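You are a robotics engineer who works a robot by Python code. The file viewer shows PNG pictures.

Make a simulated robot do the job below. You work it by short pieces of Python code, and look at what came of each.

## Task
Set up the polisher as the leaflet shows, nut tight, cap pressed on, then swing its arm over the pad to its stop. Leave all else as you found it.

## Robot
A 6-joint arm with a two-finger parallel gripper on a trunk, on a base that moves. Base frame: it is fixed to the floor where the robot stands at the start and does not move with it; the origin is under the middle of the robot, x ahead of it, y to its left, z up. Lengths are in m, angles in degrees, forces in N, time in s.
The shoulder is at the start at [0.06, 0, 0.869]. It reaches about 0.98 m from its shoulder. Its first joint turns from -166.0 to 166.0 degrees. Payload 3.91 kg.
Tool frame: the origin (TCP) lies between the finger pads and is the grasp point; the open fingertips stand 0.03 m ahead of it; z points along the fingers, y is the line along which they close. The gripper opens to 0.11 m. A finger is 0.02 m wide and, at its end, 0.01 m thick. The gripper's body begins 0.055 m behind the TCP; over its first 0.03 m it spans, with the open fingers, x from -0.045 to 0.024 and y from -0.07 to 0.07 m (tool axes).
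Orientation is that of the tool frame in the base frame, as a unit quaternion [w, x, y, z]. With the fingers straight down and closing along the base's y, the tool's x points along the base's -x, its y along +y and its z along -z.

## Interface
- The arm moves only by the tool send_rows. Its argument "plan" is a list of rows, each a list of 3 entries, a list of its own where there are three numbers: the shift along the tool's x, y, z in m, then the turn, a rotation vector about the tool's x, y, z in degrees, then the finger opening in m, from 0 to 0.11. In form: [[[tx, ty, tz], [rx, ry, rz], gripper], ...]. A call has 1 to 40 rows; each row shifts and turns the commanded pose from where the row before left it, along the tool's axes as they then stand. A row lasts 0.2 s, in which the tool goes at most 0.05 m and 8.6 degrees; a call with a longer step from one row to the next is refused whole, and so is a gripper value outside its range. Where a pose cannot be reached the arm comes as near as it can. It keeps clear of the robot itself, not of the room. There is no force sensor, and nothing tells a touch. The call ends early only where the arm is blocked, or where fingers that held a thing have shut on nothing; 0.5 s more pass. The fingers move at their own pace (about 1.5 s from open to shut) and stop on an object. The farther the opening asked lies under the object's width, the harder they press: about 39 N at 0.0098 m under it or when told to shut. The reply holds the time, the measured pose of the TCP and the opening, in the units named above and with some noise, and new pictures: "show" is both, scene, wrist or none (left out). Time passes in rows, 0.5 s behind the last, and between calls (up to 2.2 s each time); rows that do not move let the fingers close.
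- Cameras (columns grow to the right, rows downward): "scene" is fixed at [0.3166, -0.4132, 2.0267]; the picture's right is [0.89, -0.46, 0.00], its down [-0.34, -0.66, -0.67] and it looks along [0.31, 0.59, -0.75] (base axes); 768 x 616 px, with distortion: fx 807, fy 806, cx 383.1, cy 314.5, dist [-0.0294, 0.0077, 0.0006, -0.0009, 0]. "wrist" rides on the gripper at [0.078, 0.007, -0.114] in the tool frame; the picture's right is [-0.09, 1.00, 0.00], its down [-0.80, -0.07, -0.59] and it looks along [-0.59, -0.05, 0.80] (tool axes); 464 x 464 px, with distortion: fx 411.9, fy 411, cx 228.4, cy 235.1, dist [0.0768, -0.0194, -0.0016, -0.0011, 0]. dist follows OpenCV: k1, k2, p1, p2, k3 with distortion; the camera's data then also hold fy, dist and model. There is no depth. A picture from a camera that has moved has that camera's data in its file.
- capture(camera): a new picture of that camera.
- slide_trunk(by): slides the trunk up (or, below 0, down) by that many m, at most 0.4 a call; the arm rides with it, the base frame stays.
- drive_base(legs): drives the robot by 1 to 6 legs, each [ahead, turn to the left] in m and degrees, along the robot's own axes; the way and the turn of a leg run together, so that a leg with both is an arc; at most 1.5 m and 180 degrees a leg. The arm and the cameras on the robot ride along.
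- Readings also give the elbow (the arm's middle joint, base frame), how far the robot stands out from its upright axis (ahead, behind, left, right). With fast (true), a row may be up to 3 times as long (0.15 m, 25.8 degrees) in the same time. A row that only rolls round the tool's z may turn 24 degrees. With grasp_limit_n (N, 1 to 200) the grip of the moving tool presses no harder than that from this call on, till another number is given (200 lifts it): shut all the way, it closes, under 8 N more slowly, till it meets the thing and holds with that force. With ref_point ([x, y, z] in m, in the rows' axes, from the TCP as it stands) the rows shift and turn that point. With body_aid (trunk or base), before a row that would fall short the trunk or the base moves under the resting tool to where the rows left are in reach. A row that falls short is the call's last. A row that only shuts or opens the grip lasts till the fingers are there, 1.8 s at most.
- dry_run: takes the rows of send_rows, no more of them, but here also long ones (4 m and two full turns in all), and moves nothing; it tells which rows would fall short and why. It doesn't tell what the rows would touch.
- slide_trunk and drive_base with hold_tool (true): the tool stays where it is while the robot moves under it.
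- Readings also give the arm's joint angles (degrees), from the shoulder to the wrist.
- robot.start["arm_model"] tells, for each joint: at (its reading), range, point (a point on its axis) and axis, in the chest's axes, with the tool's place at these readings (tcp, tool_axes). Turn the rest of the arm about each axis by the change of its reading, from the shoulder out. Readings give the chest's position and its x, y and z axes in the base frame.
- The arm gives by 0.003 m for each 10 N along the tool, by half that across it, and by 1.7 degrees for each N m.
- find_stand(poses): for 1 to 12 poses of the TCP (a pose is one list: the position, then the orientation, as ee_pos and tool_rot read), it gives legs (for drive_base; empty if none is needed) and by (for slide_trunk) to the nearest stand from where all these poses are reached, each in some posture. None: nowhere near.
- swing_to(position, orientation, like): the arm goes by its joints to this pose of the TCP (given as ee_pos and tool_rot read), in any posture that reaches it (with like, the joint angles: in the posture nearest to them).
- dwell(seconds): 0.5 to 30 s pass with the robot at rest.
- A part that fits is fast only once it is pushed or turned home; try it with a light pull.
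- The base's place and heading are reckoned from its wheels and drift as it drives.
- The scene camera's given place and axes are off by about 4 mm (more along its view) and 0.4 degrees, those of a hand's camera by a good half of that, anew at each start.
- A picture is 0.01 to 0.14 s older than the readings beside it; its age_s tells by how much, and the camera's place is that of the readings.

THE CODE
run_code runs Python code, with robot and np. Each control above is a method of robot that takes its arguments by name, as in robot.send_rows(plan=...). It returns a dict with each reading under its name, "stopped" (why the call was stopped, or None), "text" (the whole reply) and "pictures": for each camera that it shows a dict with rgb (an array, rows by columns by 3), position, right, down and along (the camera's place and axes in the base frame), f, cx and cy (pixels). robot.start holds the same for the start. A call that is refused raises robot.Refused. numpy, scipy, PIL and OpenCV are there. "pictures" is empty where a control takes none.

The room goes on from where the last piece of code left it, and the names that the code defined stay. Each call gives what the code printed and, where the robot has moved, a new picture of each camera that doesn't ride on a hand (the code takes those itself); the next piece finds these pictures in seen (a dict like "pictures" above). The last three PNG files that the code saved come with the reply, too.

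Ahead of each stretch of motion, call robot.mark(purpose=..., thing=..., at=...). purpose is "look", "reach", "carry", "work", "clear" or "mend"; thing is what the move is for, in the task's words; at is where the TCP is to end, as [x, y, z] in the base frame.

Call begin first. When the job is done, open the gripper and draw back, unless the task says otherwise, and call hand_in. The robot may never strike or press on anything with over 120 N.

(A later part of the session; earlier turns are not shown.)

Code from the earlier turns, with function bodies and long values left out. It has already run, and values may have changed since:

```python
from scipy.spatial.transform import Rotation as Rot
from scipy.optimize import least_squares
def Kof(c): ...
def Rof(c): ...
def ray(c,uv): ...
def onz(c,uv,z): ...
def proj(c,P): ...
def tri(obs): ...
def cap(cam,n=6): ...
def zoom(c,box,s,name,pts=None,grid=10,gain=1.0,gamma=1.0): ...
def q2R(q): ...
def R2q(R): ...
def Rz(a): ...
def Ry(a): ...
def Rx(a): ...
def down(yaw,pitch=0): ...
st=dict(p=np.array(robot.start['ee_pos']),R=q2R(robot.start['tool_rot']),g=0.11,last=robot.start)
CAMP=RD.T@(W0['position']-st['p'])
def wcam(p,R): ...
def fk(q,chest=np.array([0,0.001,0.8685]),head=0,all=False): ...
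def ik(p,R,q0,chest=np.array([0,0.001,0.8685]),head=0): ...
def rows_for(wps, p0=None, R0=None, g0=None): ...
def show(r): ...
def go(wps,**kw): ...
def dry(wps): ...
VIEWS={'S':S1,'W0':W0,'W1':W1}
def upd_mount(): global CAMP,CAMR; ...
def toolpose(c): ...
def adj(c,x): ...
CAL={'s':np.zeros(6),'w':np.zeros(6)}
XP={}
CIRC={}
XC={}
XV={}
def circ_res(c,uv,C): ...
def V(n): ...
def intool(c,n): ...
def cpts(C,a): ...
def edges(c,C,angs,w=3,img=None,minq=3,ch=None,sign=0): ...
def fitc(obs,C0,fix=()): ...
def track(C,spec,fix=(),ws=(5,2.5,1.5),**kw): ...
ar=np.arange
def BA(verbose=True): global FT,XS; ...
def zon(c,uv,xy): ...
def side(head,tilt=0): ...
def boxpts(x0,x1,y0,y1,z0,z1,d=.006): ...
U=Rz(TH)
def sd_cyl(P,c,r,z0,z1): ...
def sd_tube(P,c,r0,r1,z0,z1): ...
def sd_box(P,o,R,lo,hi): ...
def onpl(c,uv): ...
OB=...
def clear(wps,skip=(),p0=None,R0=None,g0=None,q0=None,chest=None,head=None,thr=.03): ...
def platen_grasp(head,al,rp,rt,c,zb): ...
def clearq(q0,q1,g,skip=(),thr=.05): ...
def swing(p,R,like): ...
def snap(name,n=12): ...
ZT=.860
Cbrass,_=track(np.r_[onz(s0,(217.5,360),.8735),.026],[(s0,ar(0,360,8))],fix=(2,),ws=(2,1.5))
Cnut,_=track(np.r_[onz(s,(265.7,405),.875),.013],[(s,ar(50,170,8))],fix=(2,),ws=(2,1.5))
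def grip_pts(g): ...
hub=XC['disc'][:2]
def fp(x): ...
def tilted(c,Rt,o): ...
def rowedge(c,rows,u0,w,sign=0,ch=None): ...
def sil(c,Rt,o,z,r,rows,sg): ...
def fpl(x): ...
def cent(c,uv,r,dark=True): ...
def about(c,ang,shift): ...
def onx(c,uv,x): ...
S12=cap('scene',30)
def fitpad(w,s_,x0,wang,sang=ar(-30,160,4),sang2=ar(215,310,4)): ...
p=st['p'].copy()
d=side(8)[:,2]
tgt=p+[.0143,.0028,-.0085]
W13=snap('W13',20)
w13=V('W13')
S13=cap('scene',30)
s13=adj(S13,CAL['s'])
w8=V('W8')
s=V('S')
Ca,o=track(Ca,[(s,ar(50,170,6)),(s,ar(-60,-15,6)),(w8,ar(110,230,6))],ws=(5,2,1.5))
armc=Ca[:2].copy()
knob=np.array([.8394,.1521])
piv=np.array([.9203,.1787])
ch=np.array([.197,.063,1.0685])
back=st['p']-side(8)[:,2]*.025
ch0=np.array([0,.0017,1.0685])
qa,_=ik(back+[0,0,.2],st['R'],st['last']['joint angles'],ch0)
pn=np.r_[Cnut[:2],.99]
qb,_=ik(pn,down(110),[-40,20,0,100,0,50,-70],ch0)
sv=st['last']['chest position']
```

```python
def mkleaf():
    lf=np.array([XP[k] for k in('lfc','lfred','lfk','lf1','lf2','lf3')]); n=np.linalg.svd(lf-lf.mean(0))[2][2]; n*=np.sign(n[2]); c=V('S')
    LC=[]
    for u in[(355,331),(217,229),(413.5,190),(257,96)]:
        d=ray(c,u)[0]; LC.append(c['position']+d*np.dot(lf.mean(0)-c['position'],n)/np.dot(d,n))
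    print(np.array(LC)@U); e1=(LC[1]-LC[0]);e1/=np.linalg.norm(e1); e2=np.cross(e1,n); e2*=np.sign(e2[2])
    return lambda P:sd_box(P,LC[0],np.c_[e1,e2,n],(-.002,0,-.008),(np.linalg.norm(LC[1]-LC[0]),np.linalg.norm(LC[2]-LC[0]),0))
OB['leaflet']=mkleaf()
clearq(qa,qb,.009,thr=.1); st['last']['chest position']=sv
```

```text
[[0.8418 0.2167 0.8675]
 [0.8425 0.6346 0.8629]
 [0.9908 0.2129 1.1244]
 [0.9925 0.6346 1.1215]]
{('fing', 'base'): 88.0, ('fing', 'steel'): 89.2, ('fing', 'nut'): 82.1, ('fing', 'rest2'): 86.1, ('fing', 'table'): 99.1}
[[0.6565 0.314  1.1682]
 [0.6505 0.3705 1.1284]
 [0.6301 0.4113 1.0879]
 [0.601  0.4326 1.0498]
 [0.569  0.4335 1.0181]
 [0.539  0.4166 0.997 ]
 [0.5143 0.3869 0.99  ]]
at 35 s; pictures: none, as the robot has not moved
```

```python
robot.mark(purpose='clear',thing='pad',at=[float(x) for x in back+[0,0,.2]])
r=go([(back,None,None,.0125)])
r=robot.slide_trunk(by=.2); print(r['text']); st['last']=r
robot.mark(purpose='reach',thing='nut',at=[float(Cnut[0]),float(Cnut[1]),.893])
r=swing(pn,down(110),qb)
W14=snap('W14',20); S14=cap('scene',20)
zoom(W14,(0,0,464,300),3,'a.png',grid=20,pts=proj(V('W14'),np.r_[cpts(Cnut,ar(0,360,15)),cpts(XC['steel'],ar(0,360,15)),cpts(Cbrass,ar(0,360,15))]))
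```

```text
t 36.3 pos [0.6575, 0.3145, 0.9682] err mm [ 1.5 -0.7  0. ] rot err [ 0.31 -0.21 -0.03] gap 0.009 q [-35.9, 24.0, 0.0, 110.6, 39.8, -46.6, 63.0] stopped None
time_s: 39.3
ee_pos: [0.6559, 0.3157, 1.1677]
tool_rot: [0.442, 0.484, 0.555, 0.511]
finger_gap: 0.009
joint angles: [-36.0, 24.1, 0.0, 110.6, 39.8, -46.8, 63.0]
elbow: [0.2177, 0.117, 1.4188]
trunk travel left (down, up): [-0.494, 0.116]
robot x, y, heading: [0.004, -0.0007, -0.1]
stands out: [0.689, 0.26, 0.399, 0.263]
chest position: [0.0003, -0.0003, 1.068]
chest axes: [[1.0, 0.0, -0.0001], [0.0, 1.0, 0.0], [0.0001, 0.0, 1.0]]
t 42.6 pos [0.5141, 0.3876, 0.9902] err mm [ 0.5 -0.2  0.2] rot err [-0.09  0.07  0.11] gap 0.009 q [-40.5, 36.4, 0.0, 87.1, -0.1, 56.7, -69.5] stopped None
W14 tool [0.5128 0.3887 0.99  ] vs cmd mm [-0.81  0.92 -0.  ] deg [-0.19  0.18  0.02]
at 43 s; pictures: scene, a.png
```

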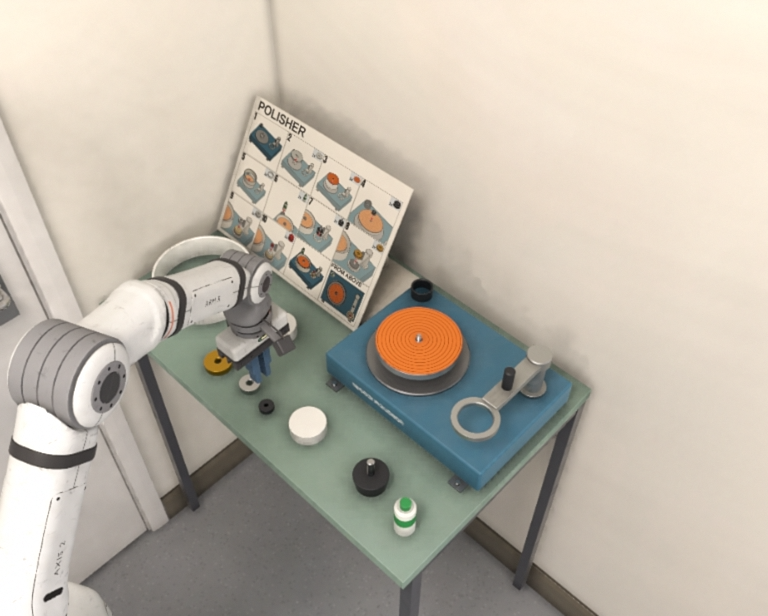

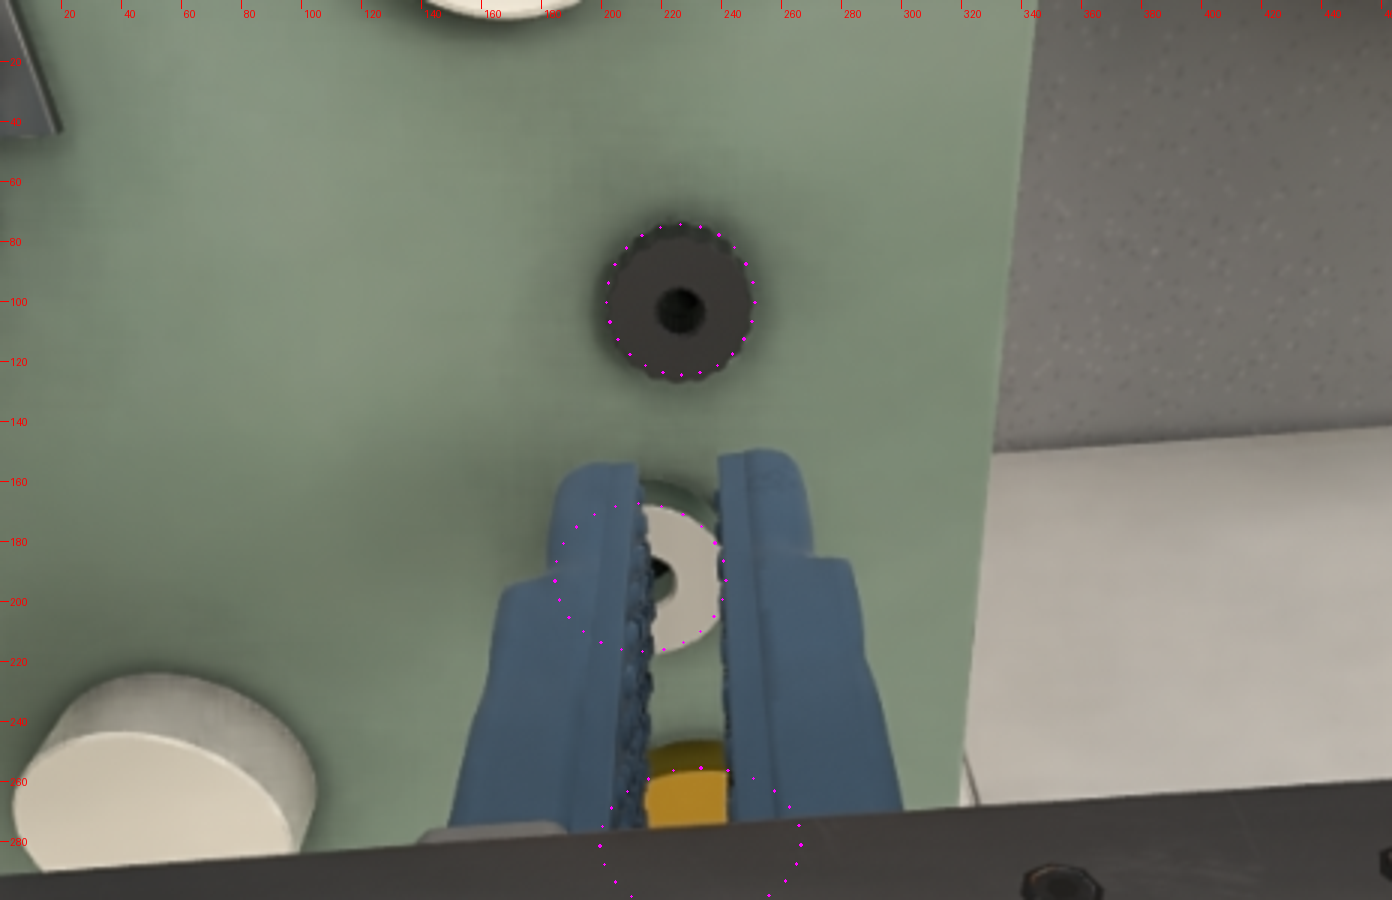

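```python
VIEWS['S14']=S14; w=V('W14'); s14=V('S14')
C,o=track(Cnut,[(s14,ar(-20,170,8)),(w,ar(15,205,5))],ws=(3,2,2)); XC['nut']=C; CIRC['nut']={'S14':o[0],'W14':o[1]}
C,o=track(np.r_[XC['platen'][:2],.884,.03],[(s14,ar(-20,170,8)),(w,ar(-60,40,5))],ws=(3,2,1.5)); XC['rest1']=C; CIRC['rest1']={'S14':o[0],'W14':edges(w,C,ar(0,45,5),1.5)}
CIRC['steel']['W14']=edges(w,XC['steel'],np.r_[ar(120,170,8)],2.5)
for k in('W8',): VIEWS.pop(k)
BA(False); print(XC,XV['W14'],CAL,CAMP)
w=V('W14'); s=V('S')
Ch,o=track(XC['nut']*[1,1,1,0]+[0,0,0,.0045],[(w,ar(0,360,15))],fix=(2,),ws=(3,1.5))
hub=(XC['disc'][:2]+XP['sptop'][:2])/2; print(hub)
zoom(W14,(185,60,270,140),12,'a.png',gamma=.55,pts=proj(w,np.r_[cpts(XC['nut'],ar(0,360,15)),cpts(XC['nut']*[1,1,0,1]+[0,0,ZT,0],ar(0,360,15))]))
```

```text
[0.5135 0.3904 0.8714 0.0142] rms 0.41 [24, 34]
[0.6054 0.5514 0.8753 0.0336] rms 0.44 [19, 19]
{'platen': array([0.6037, 0.5422, 0.8986, 0.0748]), 'pad': array([0.561 , 0.3178, 0.8874, 0.0749]), 'disc': array([0.7842, 0.3338, 0.9267, 0.0899]), 'steel': array([0.5059, 0.4491, 0.8738, 0.0187]), 'nut': array([0.5135, 0.3903, 0.8715, 0.0141]), 'rest1': array([0.6039, 0.5488, 0.8779, 0.034 ])} [-0.0001 -0.0001 -0.      0.0002 -0.0002 -0.0003] {'s': array([ 0.0032,  0.0022, -0.0138, -0.0059,  0.0045,  0.0031]), 'w': array([ 0.0008,  0.0014, -0.0037, -0.002 , -0.002 ,  0.0021])} [ 0.0782  0.0067 -0.1144]
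[0.5132 0.3902 0.8715 0.0044] rms 0.31 [24]
[0.7839 0.3339]
at 43 s; pictures: a.png
```

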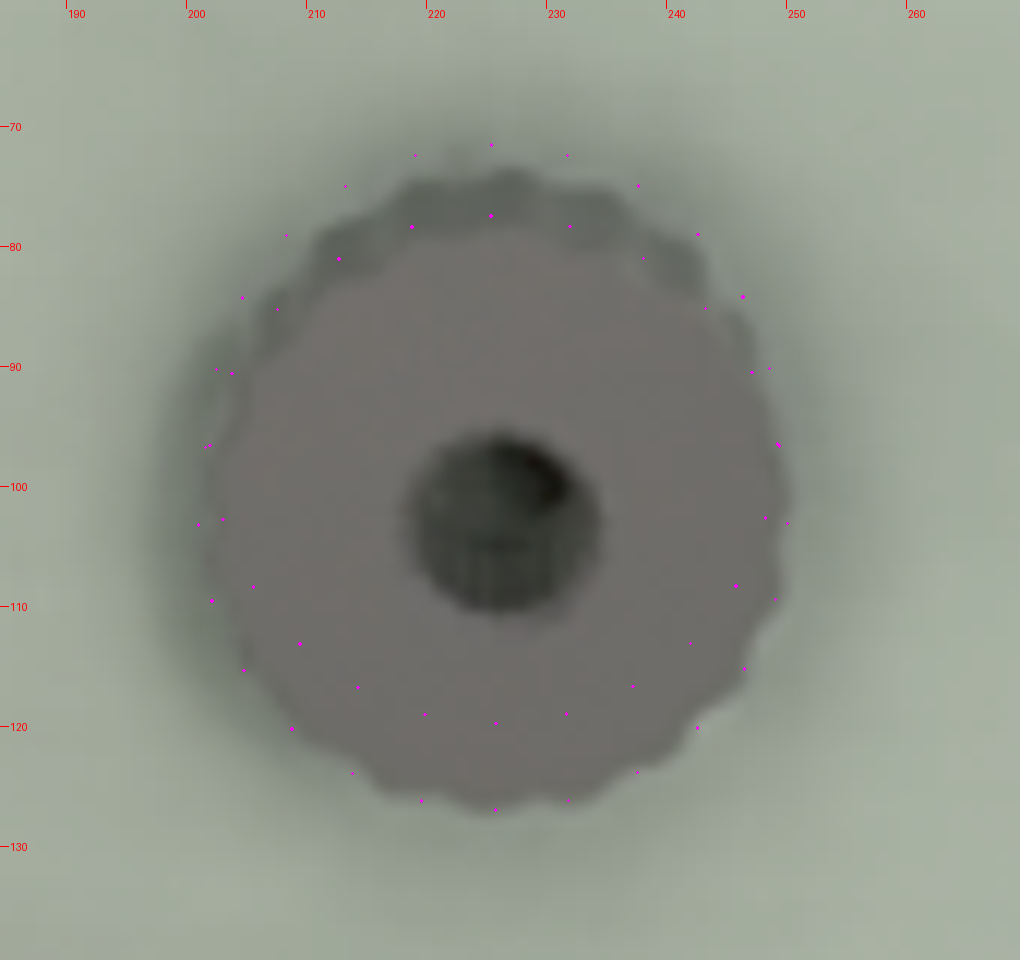

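```python
CIRC.pop('rest1'); XC.pop('rest1'); BA(False); hub=(XC['disc'][:2]+XP['sptop'][:2])/2; print(hub,XC['nut'],CAL)
r=go([(np.r_[XC['nut'][:2],.93],None,.044,.02),(np.r_[XC['nut'][:2],.906],None,None,.012)])
W15=snap('W15',12); w=V('W15'); del VIEWS['W15']
Ch,o=track(XC['nut']*[1,1,1,0]+[0,0,0,.0045],[(w,ar(0,360,15))],fix=(2,),ws=(4,2,1.5))
Co,o2=track(XC['nut'],[(w,ar(30,190,4))],fix=(2,),ws=(4,2,2))
zoom(W15,(140,90,310,230),7,'a.png',gamma=.6,pts=np.r_[o[0],o2[0]])
```

```text
[0.7838 0.3339] [0.5135 0.3903 0.8715 0.0141] {'s': array([ 0.0035,  0.0024, -0.0135, -0.0058,  0.0042,  0.003 ]), 'w': array([ 0.0008,  0.0015, -0.0038, -0.0019, -0.0018,  0.0024])}
t 44.2 pos [0.5152, 0.3916, 0.9045] err mm [ 1.7  1.3 -1.5] rot err [-0.19  0.13  0.04] gap 0.0438 q [-40.7, 43.4, 0.0, 89.5, -0.1, 47.4, -69.2] stopped None
W15 tool [0.5126 0.3916 0.9044] vs cmd mm [-0.88  1.35 -1.61] deg [-0.28  0.21  0.05]
[0.5125 0.3909 0.8715 0.0042] rms 0.47 [23]
[0.5124 0.3912 0.8715 0.0139] rms 0.49 [40]
at 44 s; pictures: scene, a.png
```

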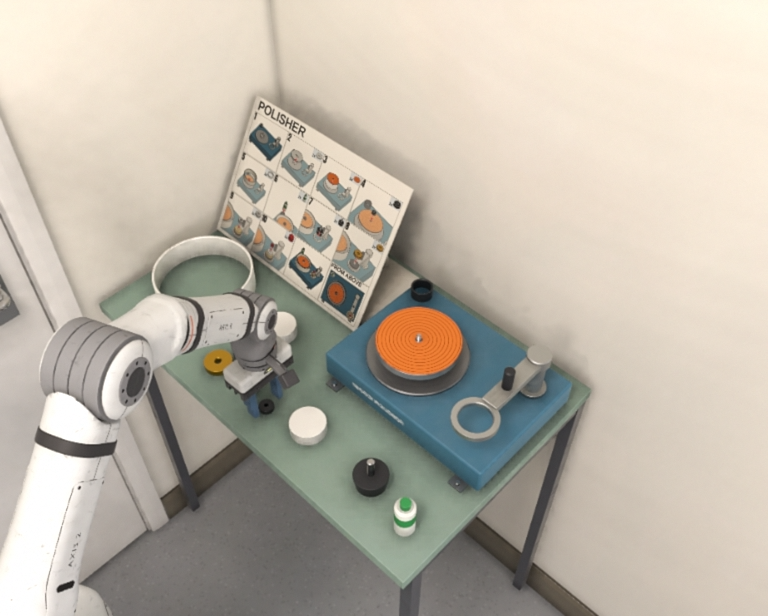

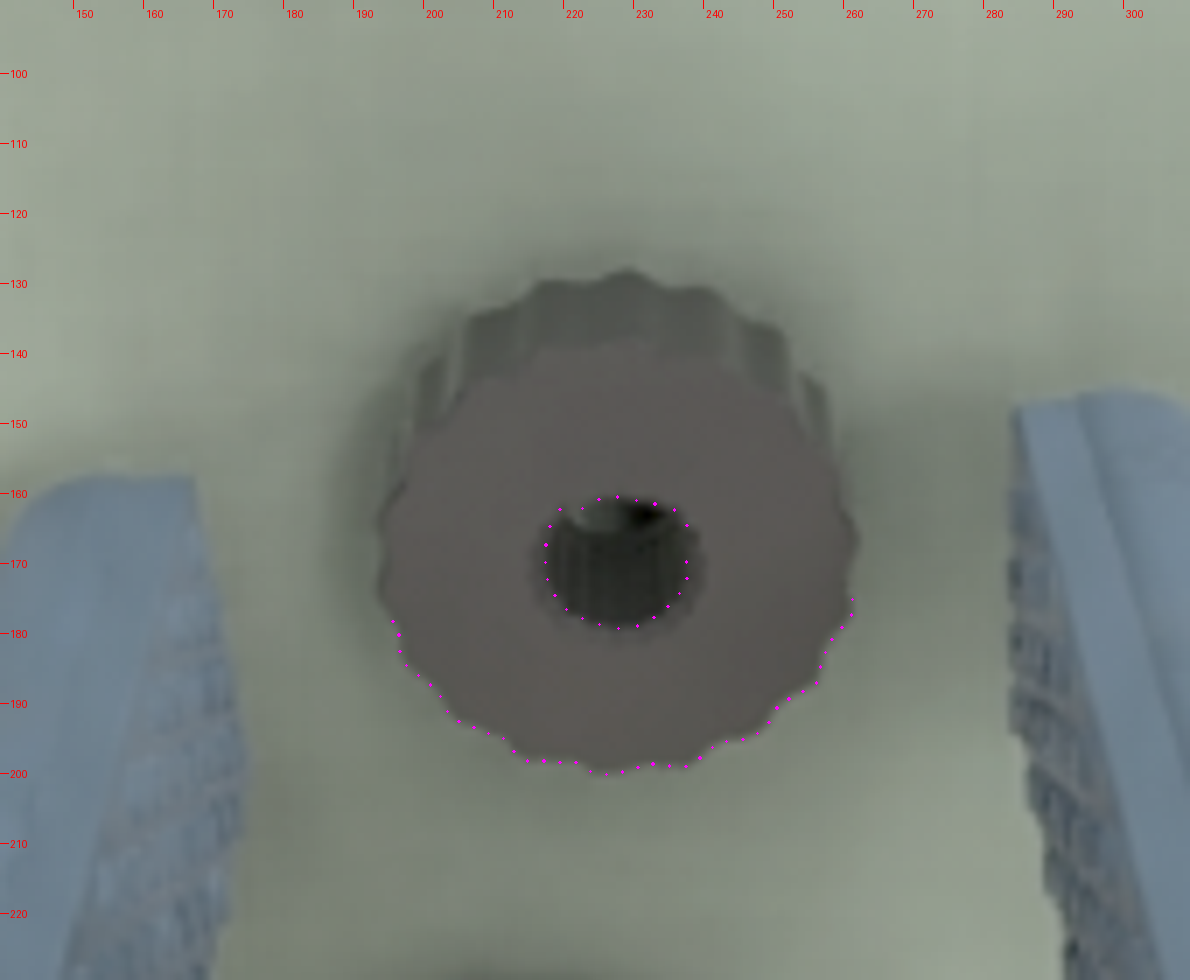

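```python
r=go([(st['p']+[0,-.0003,-.0118],None,None,.006),(None,None,None),(None,None,0.0)])
W16=snap('W16',12); del VIEWS['W16']
if .024<r['finger_gap']<.03:
    robot.mark(purpose='carry',thing='nut',at=[float(hub[0]),float(hub[1]),1.005])
    r=go([(st['p']+[0,0,.02],None,None,.01),(np.array([.55,.385,1.04]),None,None,.035)])
    W17=snap('W17',12); S17=cap('scene',12); del VIEWS['W17']
    r=robot.drive_base(legs=[[.21,35]],hold_tool=True); st['last']=r; print(r['text'])
    W18=snap('W18',20); S18=cap('scene',12); del VIEWS['W18']
    zoom(W16,(0,0,464,300),3,'a.png',grid=20); zoom(W17,(0,0,464,300),3,'b.png',grid=20); zoom(W18,(0,0,464,300),3,'c.png',grid=20)
```

```text
t 45.7 pos [0.5129, 0.3903, 0.8939] err mm [-0.6  0.3 -0.3] rot err [-0.12  0.23  0.04] gap 0.0257 q [-40.8, 44.3, 0.0, 89.8, -0.1, 46.1, -69.2] stopped None
W16 tool [0.5117 0.3912 0.8928] vs cmd mm [-1.82  1.29 -1.4 ] deg [-0.15  0.16 -0.01]
t 47.4 pos [0.5505, 0.3891, 1.0376] err mm [ 0.5  4.1 -2.4] rot err [-0.19  0.13  0.04] gap 0.0257 q [-38.6, 37.5, 0.0, 77.0, -0.1, 65.7, -71.4] stopped None
W17 tool [0.5491 0.3908 1.0379] vs cmd mm [-0.91  5.78 -2.12] deg [-0.24  0.18 -0.  ]
time_s: 53.0
ee_pos: [0.5466, 0.3799, 1.0388]
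tool_rot: [-0.001, 0.816, -0.578, 0.001]
finger_gap: 0.0257
joint angles: [-11.9, 11.5, 0.0, 118.7, -0.1, 49.7, -63.5]
elbow: [0.3325, 0.1598, 1.4551]
trunk travel left (down, up): [-0.494, 0.116]
robot x, y, heading: [0.1997, 0.0426, 33.9]
stands out: [0.535, 0.26, 0.263, 0.263]
chest position: [0.202, 0.0422, 1.0684]
chest axes: [[0.8294, 0.5586, -0.0001], [-0.5586, 0.8294, 0.0001], [0.0002, 0.0, 1.0]]
W18 tool [0.5446 0.3821 1.0392] vs cmd mm [-5.42 -2.94 -0.75] deg [ 0.06 -0.09 -0.57]
at 53 s; pictures: scene, a.png, b.png, c.png
```

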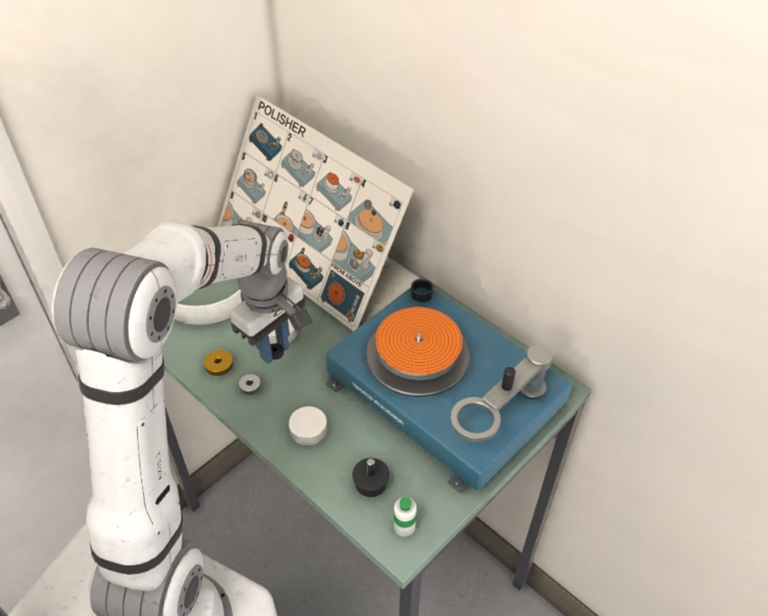

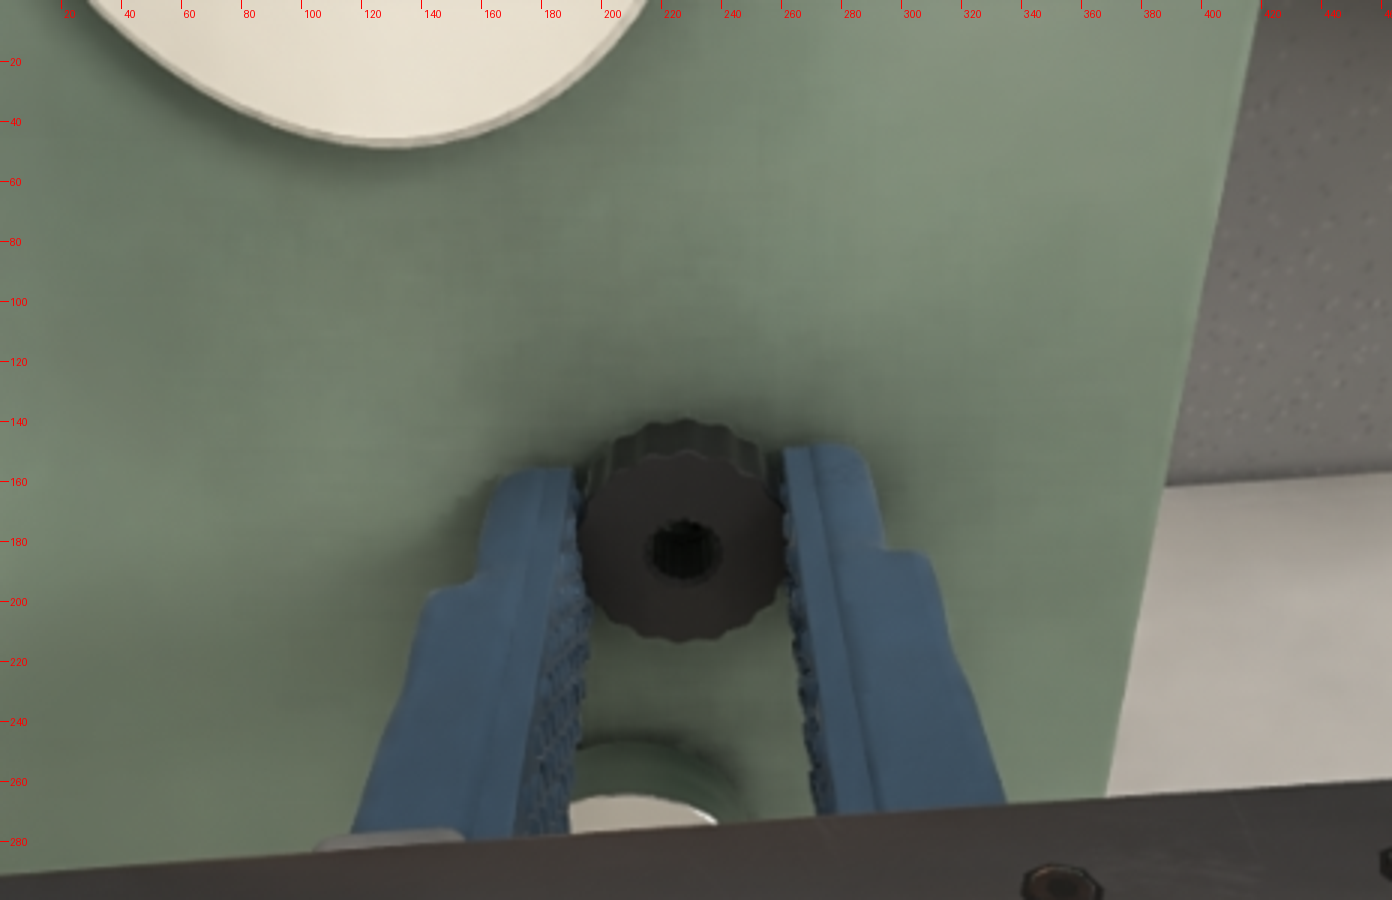

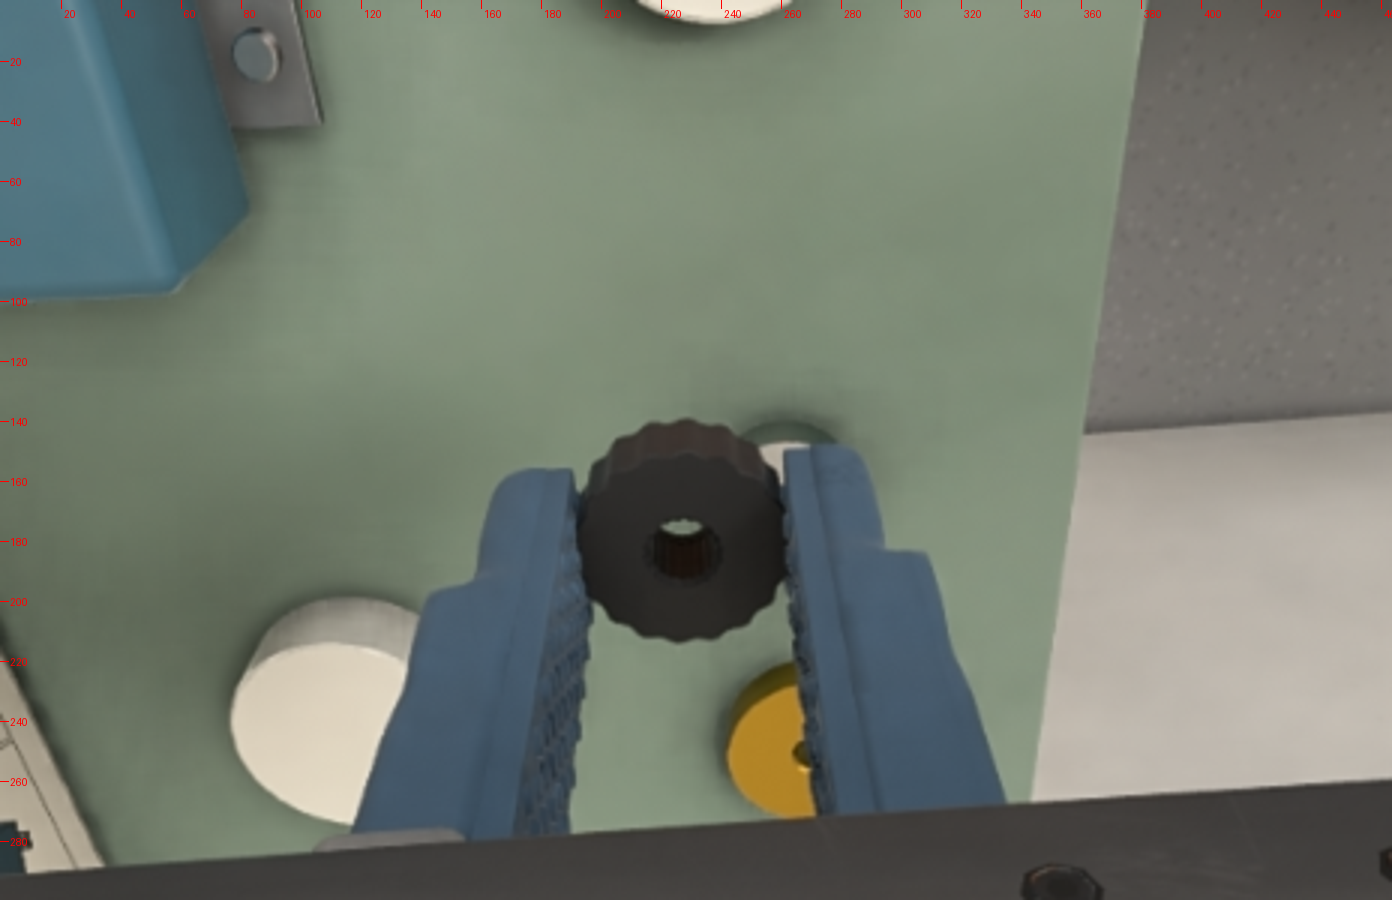

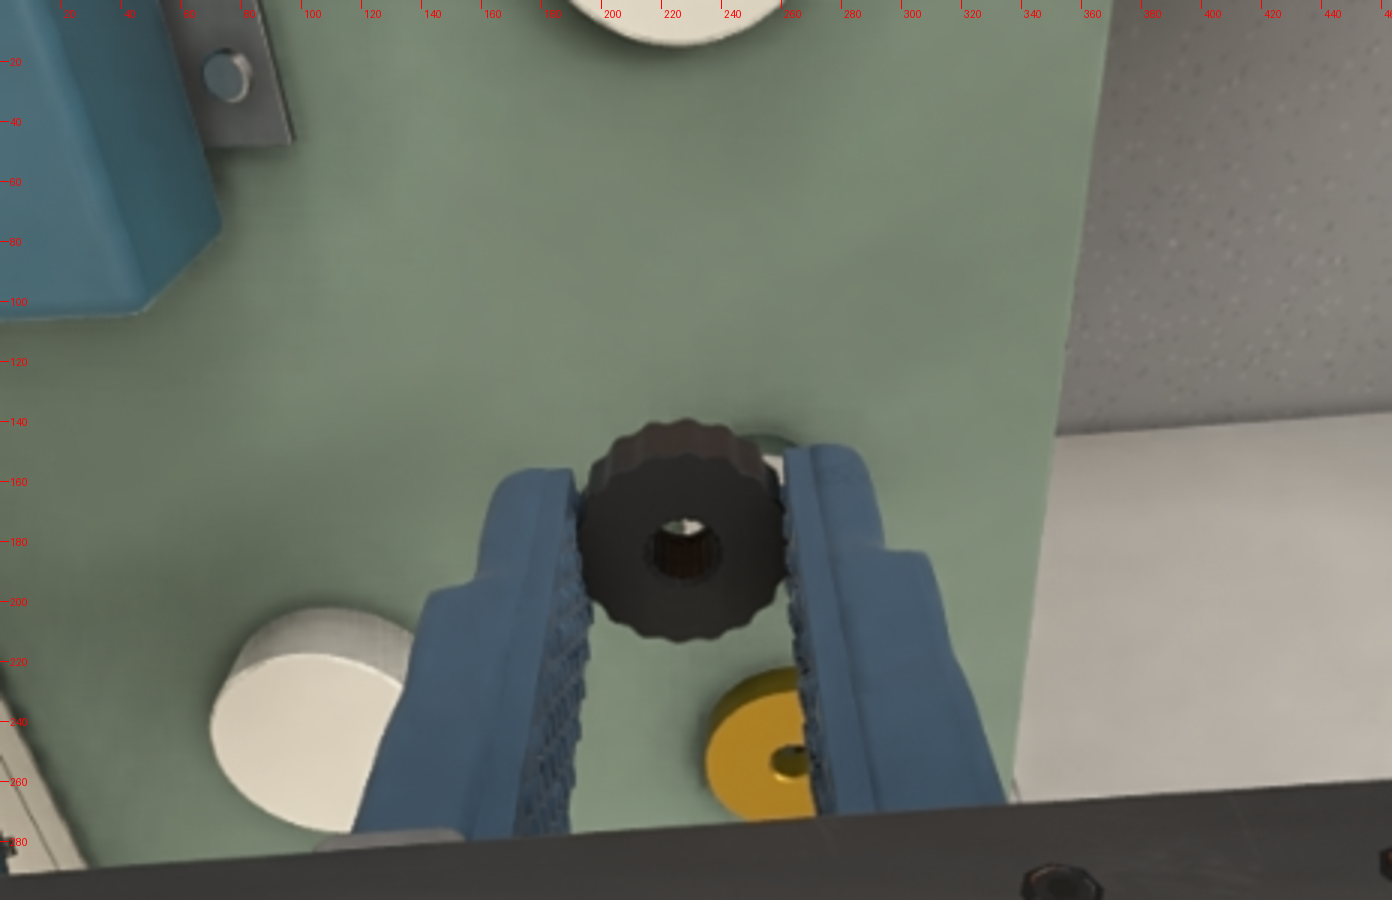

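```python
s=V('S'); s0=V('S0'); s12=adj(S12,CAL['s']); s18=adj(S18,CAL['s'])
Cr1,_=track(np.r_[XC['platen'][:2],.884,.03],[(s12,ar(-20,170,8))],fix=(2,),ws=(3,2,1.5))
Cr2,_=track(np.r_[XC['pad'][:2],.884,.03],[(s18,ar(-20,170,8))],fix=(2,),ws=(3,2,1.5))
Cbrass,_=track(np.r_[Cbrass[:2],.8738,.026],[(s0,ar(0,360,8))],fix=(2,),ws=(2,1.5))
W18=cap('wrist',20); print(toolpose(W18)[0])
DR=np.zeros(4)
def toW(c,D=None):
    D=DR if D is None else D
    M=Rz(D[3]); o=np.array([.6,.35,0]); d=dict(c); A=M@Rof(c); d.update(position=M@(c['position']-o)+o+D[:3],right=A[:,0],down=A[:,1],along=A[:,2]); return d
def WC(c): return adj(toW(c),CAL['w'])
DOBS=[]; DPT=[]
def fitD():
    global DR
    def f(D): return np.concatenate([circ_res(adj(toW(c,D),CAL['w']),uv,C)/np.sqrt(max(1,len(uv)/4)) for c,uv,C in DOBS]+[proj(adj(toW(c,D),CAL['w']),P)-uv for c,uv,P in DPT]+[[D[2]/.0007]])
    rr=least_squares(f,DR,x_scale=[1e-3,1e-3,1e-3,.1],loss='soft_l1'); DR=rr.x; print('DR',DR,np.sqrt(np.mean(rr.fun**2)))
for ww in(8,3,2):
    w=WC(W18); DOBS=[(W18,edges(w,C,a,ww,sign=sg,ch=ch_),C) for C,a,sg,ch_ in[(Cr1,ar(0,100,6),-1,None),(Cr2,ar(70,150,6),-1,None),(Cbrass,ar(35,120,6),-1,(1,0,-1))]]; fitD()
w=WC(W18); print(proj(w,XP['screw2']))
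zoom(W18,(0,0,464,300),3,'a.png',grid=20,pts=np.concatenate([proj(w,cpts(C,ar(0,360,10))) for C in(Cr1,Cr2,Cbrass,XC['steel'])]))
# nut in the tool frame
wt=adj(wcam([0,0,0],np.eye(3)),CAL['w']); wt['rgb']=W18['rgb']
Cn,o=track([0,0,.0212,.0139],[(wt,ar(120,240,3))],fix=(2,3),ws=(4,2,2))
Cn2,o=track([0,0,.0212,.005],[(wt,ar(70,290,10))],fix=(2,),ws=(2,1.5),minq=.8)
```

```text
[0.6038 0.5423 0.884  0.032 ] rms 0.08 [24]
[0.5609 0.3174 0.884  0.0319] rms 0.11 [24]
[0.4729 0.5218 0.8738 0.0258] rms 0.11 [45]
[0.5446 0.3821 1.0392]
DR [-0.0027  0.0013  0.0004  0.449 ] 0.5002808918698642
DR [-0.0026  0.0013  0.0002  0.438 ] 0.44201013291283353
DR [-0.0024  0.0014 -0.0001  0.4635] 0.26767931923711824
[74.1709 24.3541]
[0.0006 0.0001 0.0212 0.0139] rms 0.50 [40]
[0.0001 0.0002 0.0212 0.0051] rms 0.23 [18]
at 53 s; pictures: a.png
```

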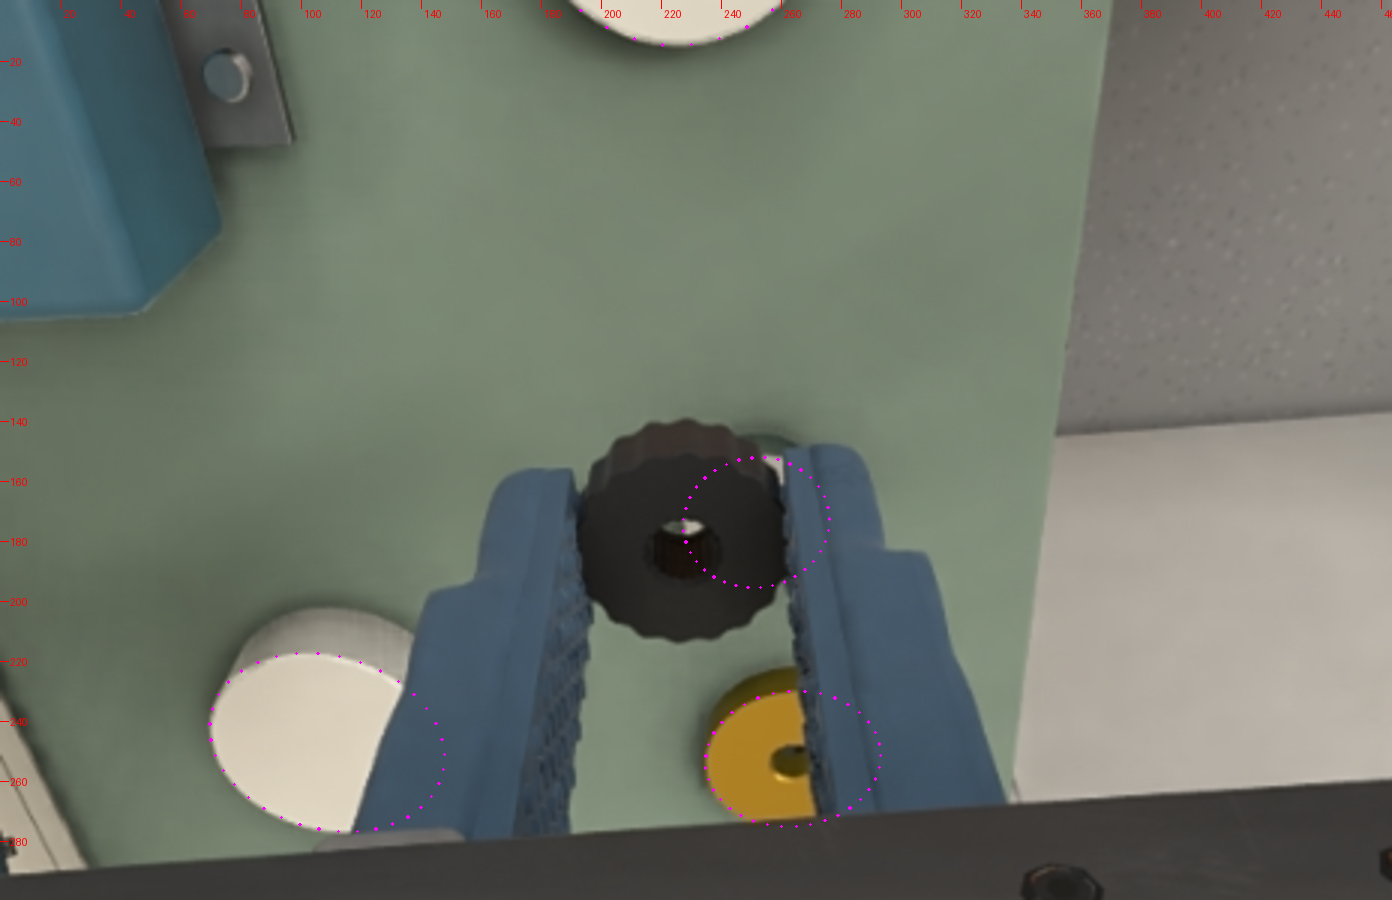

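```python
def pW(p,R=None):
    M=Rz(DR[3]); o=np.array([.6,.35,0]); q=M@(np.array(p)-o)+o+DR[:3]; return q if R is None else (q,M@R)
def go(wps,**kw):
    rows,p,R,g=rows_for(wps); assert len(rows)<=40,len(rows)
    r=dict(robot.send_rows(plan=rows,**kw)); st.update(p=p,R=R,g=g,last=r)
    pm,Rm=pW(r['ee_pos'],q2R(r['tool_rot']))
    print('t',r['time_s'],'pos',pm,'err mm',np.round((pm-p)*1e3,1),'rot err',np.round(np.degrees(Rot.from_matrix(Rm@R.T).as_rotvec()),2),'gap',r['finger_gap'],'q',r['joint angles'],'chest z',r['chest position'][2],'stopped',r['stopped'])
    if r['stopped']:
        print(r['text']); st.update(p=pm,R=Rm)
    return r
def look(n=12):
    c=cap('wrist',n); p,R=toolpose(toW(c)); w=WC(c); w['raw']=c; w['tp']=p; w['tR']=R
    print('tool',p,'vs cmd mm',np.round((p-st['p'])*1e3,2),'deg',np.round(np.degrees(Rot.from_matrix(R@st['R'].T).as_rotvec()),2)); return w
def scene(n=16): return adj(cap('scene',n),CAL['s'])
def smooth(pts,v=.04,a=.012,R1=None,g=None,rfrac=(0,.85),rad=.04,vend=None):
    # rounded polyline from the commanded pose with an eased speed; one waypoint per row
    P=np.array([st['p']]+[np.array(x,float) for x in pts]); D=[P[0]]
    for i in range(1,len(P)-1):
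        d0=P[i]-P[i-1]; d1=P[i+1]-P[i]; k=min(rad,np.linalg.norm(d0)*.5,np.linalg.norm(d1)*.5)
        A=P[i]-d0/np.linalg.norm(d0)*k; B=P[i]+d1/np.linalg.norm(d1)*k
        D+=[(1-t)**2*A+2*t*(1-t)*P[i]+t*t*B for t in np.linspace(0,1,12)]
    D=np.array(D+[P[-1]]); S=np.r_[0,np.cumsum(np.linalg.norm(np.diff(D,axis=0),axis=1))]; L=S[-1]
    R0=st['R']; rv=np.zeros(3) if R1 is None else (Rot.from_matrix(R0.T@R1).as_rotvec() if np.ndim(R1)==2 else np.radians(R1))
    n=max(2,int(np.ceil(np.degrees(np.linalg.norm(rv))/8.2/(rfrac[1]-rfrac[0]))))
    while True:
        i=np.arange(n); sp=np.minimum(v,np.minimum(a*(i+.8),a*.7*(n-i-.6)))
        if sp.sum()>=L: break
        n+=1
    s_=np.cumsum(sp)*L/sp.sum(); out=[]
    for k in range(n):
        f=np.clip(((k+1)/n-rfrac[0])/(rfrac[1]-rfrac[0]),0,1)
        out.append((np.array([np.interp(s_[k],S,D[:,j]) for j in range(3)]),R0@Rot.from_rotvec(rv*f).as_matrix(),g,.05,8.55))
    return out
p,R=toolpose(toW(W18)); st.update(p=p,R=R)
OB.pop('nut')
wp=smooth([np.r_[hub,1.06]],R1=down(193)); q=clear(wp)
r=go(wp); w=look(20)
zoom(w,(0,0,464,300),3,'a.png',grid=20,pts=proj(w,np.r_[cpts(np.r_[hub,.9606,.075],ar(0,360,6)),[np.r_[hub,.9733]]])); zoom(w,(180,80,280,160),12,'b.png',pts=proj(w,cpts(np.r_[hub,.9733,.0033],ar(0,360,30))))
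```

```text
{}
12 rows; q end [   8.    31.5    0.    84.    -0.    64.5 -167.1    0. ] 
 min [ -12.   12.    0.   84.   -0.   50. -167.    0.] max [  8.  31.   0. 118.   0.  65. -72.   0.] maxstep [ 3.  3.  0.  5.  0.  2. 11.  0.]
t 55.6 pos [0.7856 0.3315 1.059 ] err mm [ 1.8 -2.4 -1. ] rot err [-0.14  0.21 -0.25] gap 0.0257 q [8.9, 32.0, 0.0, 83.3, 0.0, 65.0, -167.2] chest z 1.0684 stopped None
tool [0.7853 0.333  1.0575] vs cmd mm [ 1.51 -0.92 -2.47] deg [-0.06  0.28 -0.08]
at 56 s; pictures: scene, a.png, b.png
```

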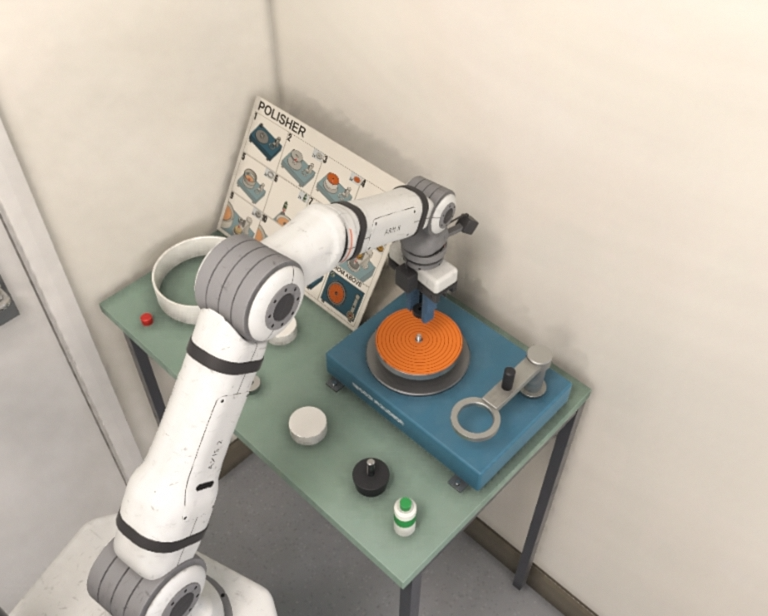

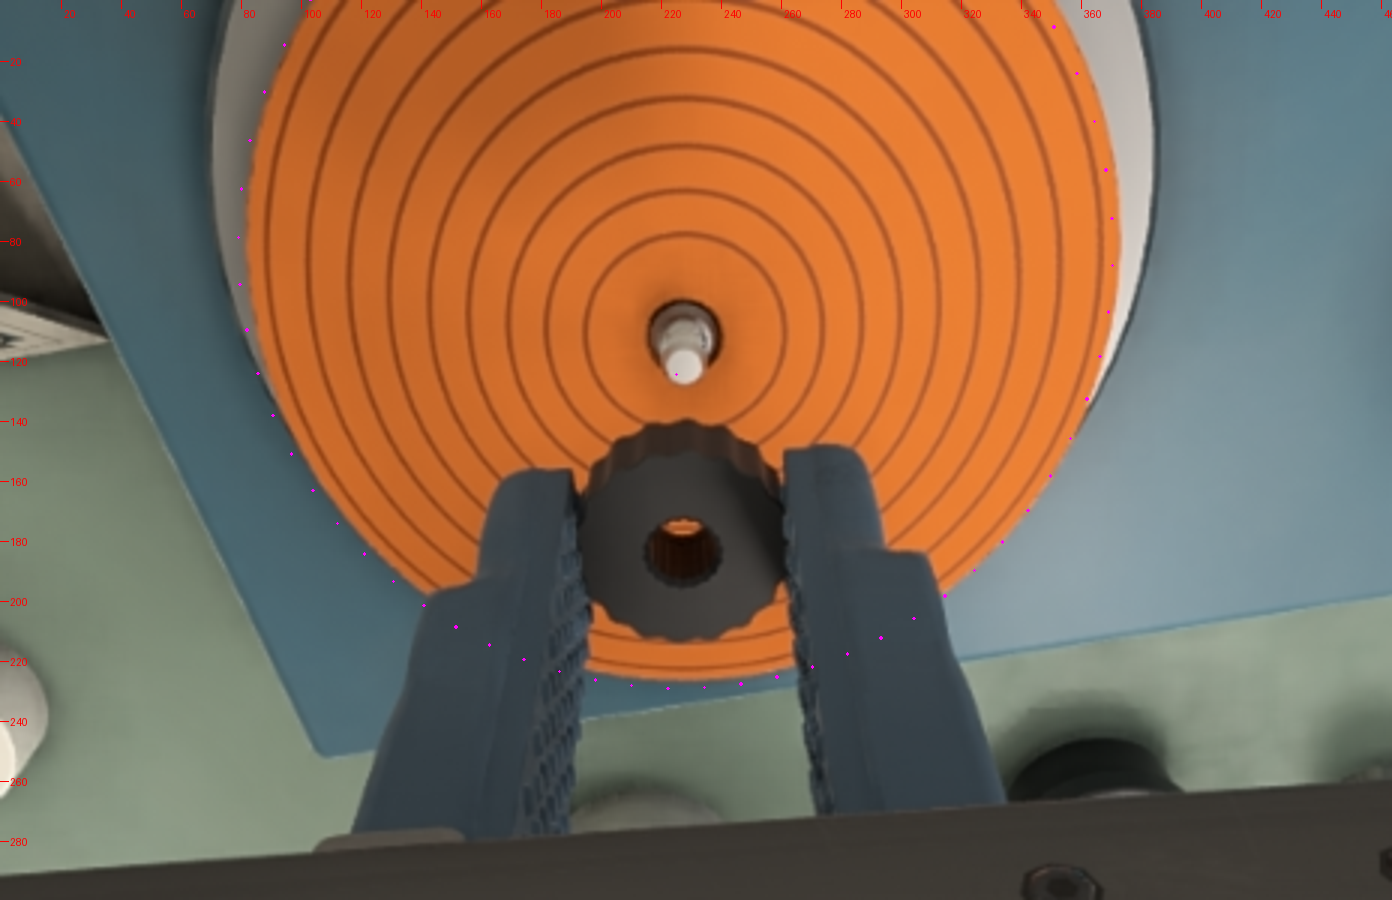

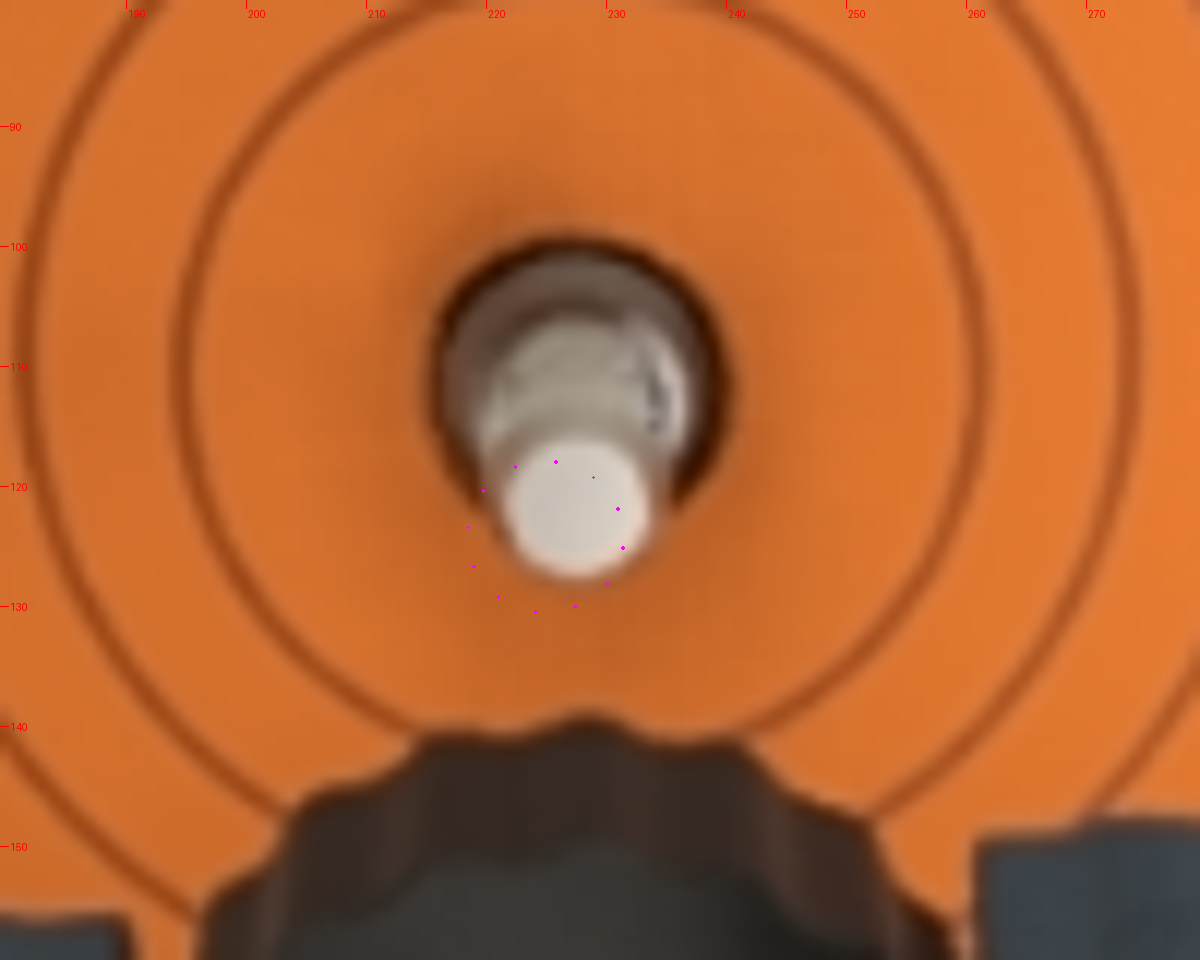

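```python
th=onz(w,(227.6,121.8),.9733)
pa=np.r_[ar(75,150,4),ar(235,320,4),ar(180,205,4)]
Cp,o=track(np.r_[hub,.9606,.075],[(w,pa)],fix=(3,),ws=(6,2,1.5),ch=(1,0,-1),sign=-1)
Cp,o=track(np.r_[hub,.9606,.075],[(w,pa)],fix=(2,),ws=(6,2,1.5),ch=(1,0,-1),sign=-1)
dth=th[:2]-Cp[:2]; print('thread',th,'rel pad',dth)
NUTB=np.array([.0003,.0001,.0328])
nb=w['tp']+w['tR']@NUTB; print('nut bottom',nb)
DPT.append((w['raw'],(227.6,121.8),np.r_[hub,.9733]))
d=np.r_[th[:2]-nb[:2],.977-nb[2]]
r=go(smooth([st['p']+d],v=.015,a=.008)); w=look(16)
Cp,o=track(Cp,[(w,np.r_[ar(55,140,4),ar(245,335,4)])],fix=(2,),ws=(6,2,1.5),ch=(1,0,-1),sign=-1)
nb=w['tp']+w['tR']@NUTB; print('nut bottom',nb,'thread',Cp[:2]+dth)
zoom(w,(0,0,464,300),3,'a.png',grid=20,pts=o[0])
```

```text
[0.7852 0.3329 0.9594 0.075 ] rms 0.13 [46]
[0.7856 0.3329 0.9606 0.0746] rms 0.13 [46]
thread [0.7853 0.3328 0.9733] rel pad [-0.0004 -0.0001]
nut bottom [0.7854 0.333  1.0247]
t 57.1 pos [0.7849 0.3328 1.0107] err mm [ 1.3 -1.  -1.6] rot err [-0.14  0.21 -0.25] gap 0.0257 q [8.8, 34.6, 0.0, 86.7, 0.0, 58.9, -167.1] chest z 1.0684 stopped None
tool [0.7837 0.3335 1.0109] vs cmd mm [ 0.08 -0.29 -1.39] deg [-0.11  0.32 -0.21]
[0.7846 0.3329 0.9606 0.0748] rms 0.17 [42]
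nut bottom [0.7838 0.3334 0.9781] thread [0.7842 0.3328]
at 57 s; pictures: scene, a.png
```

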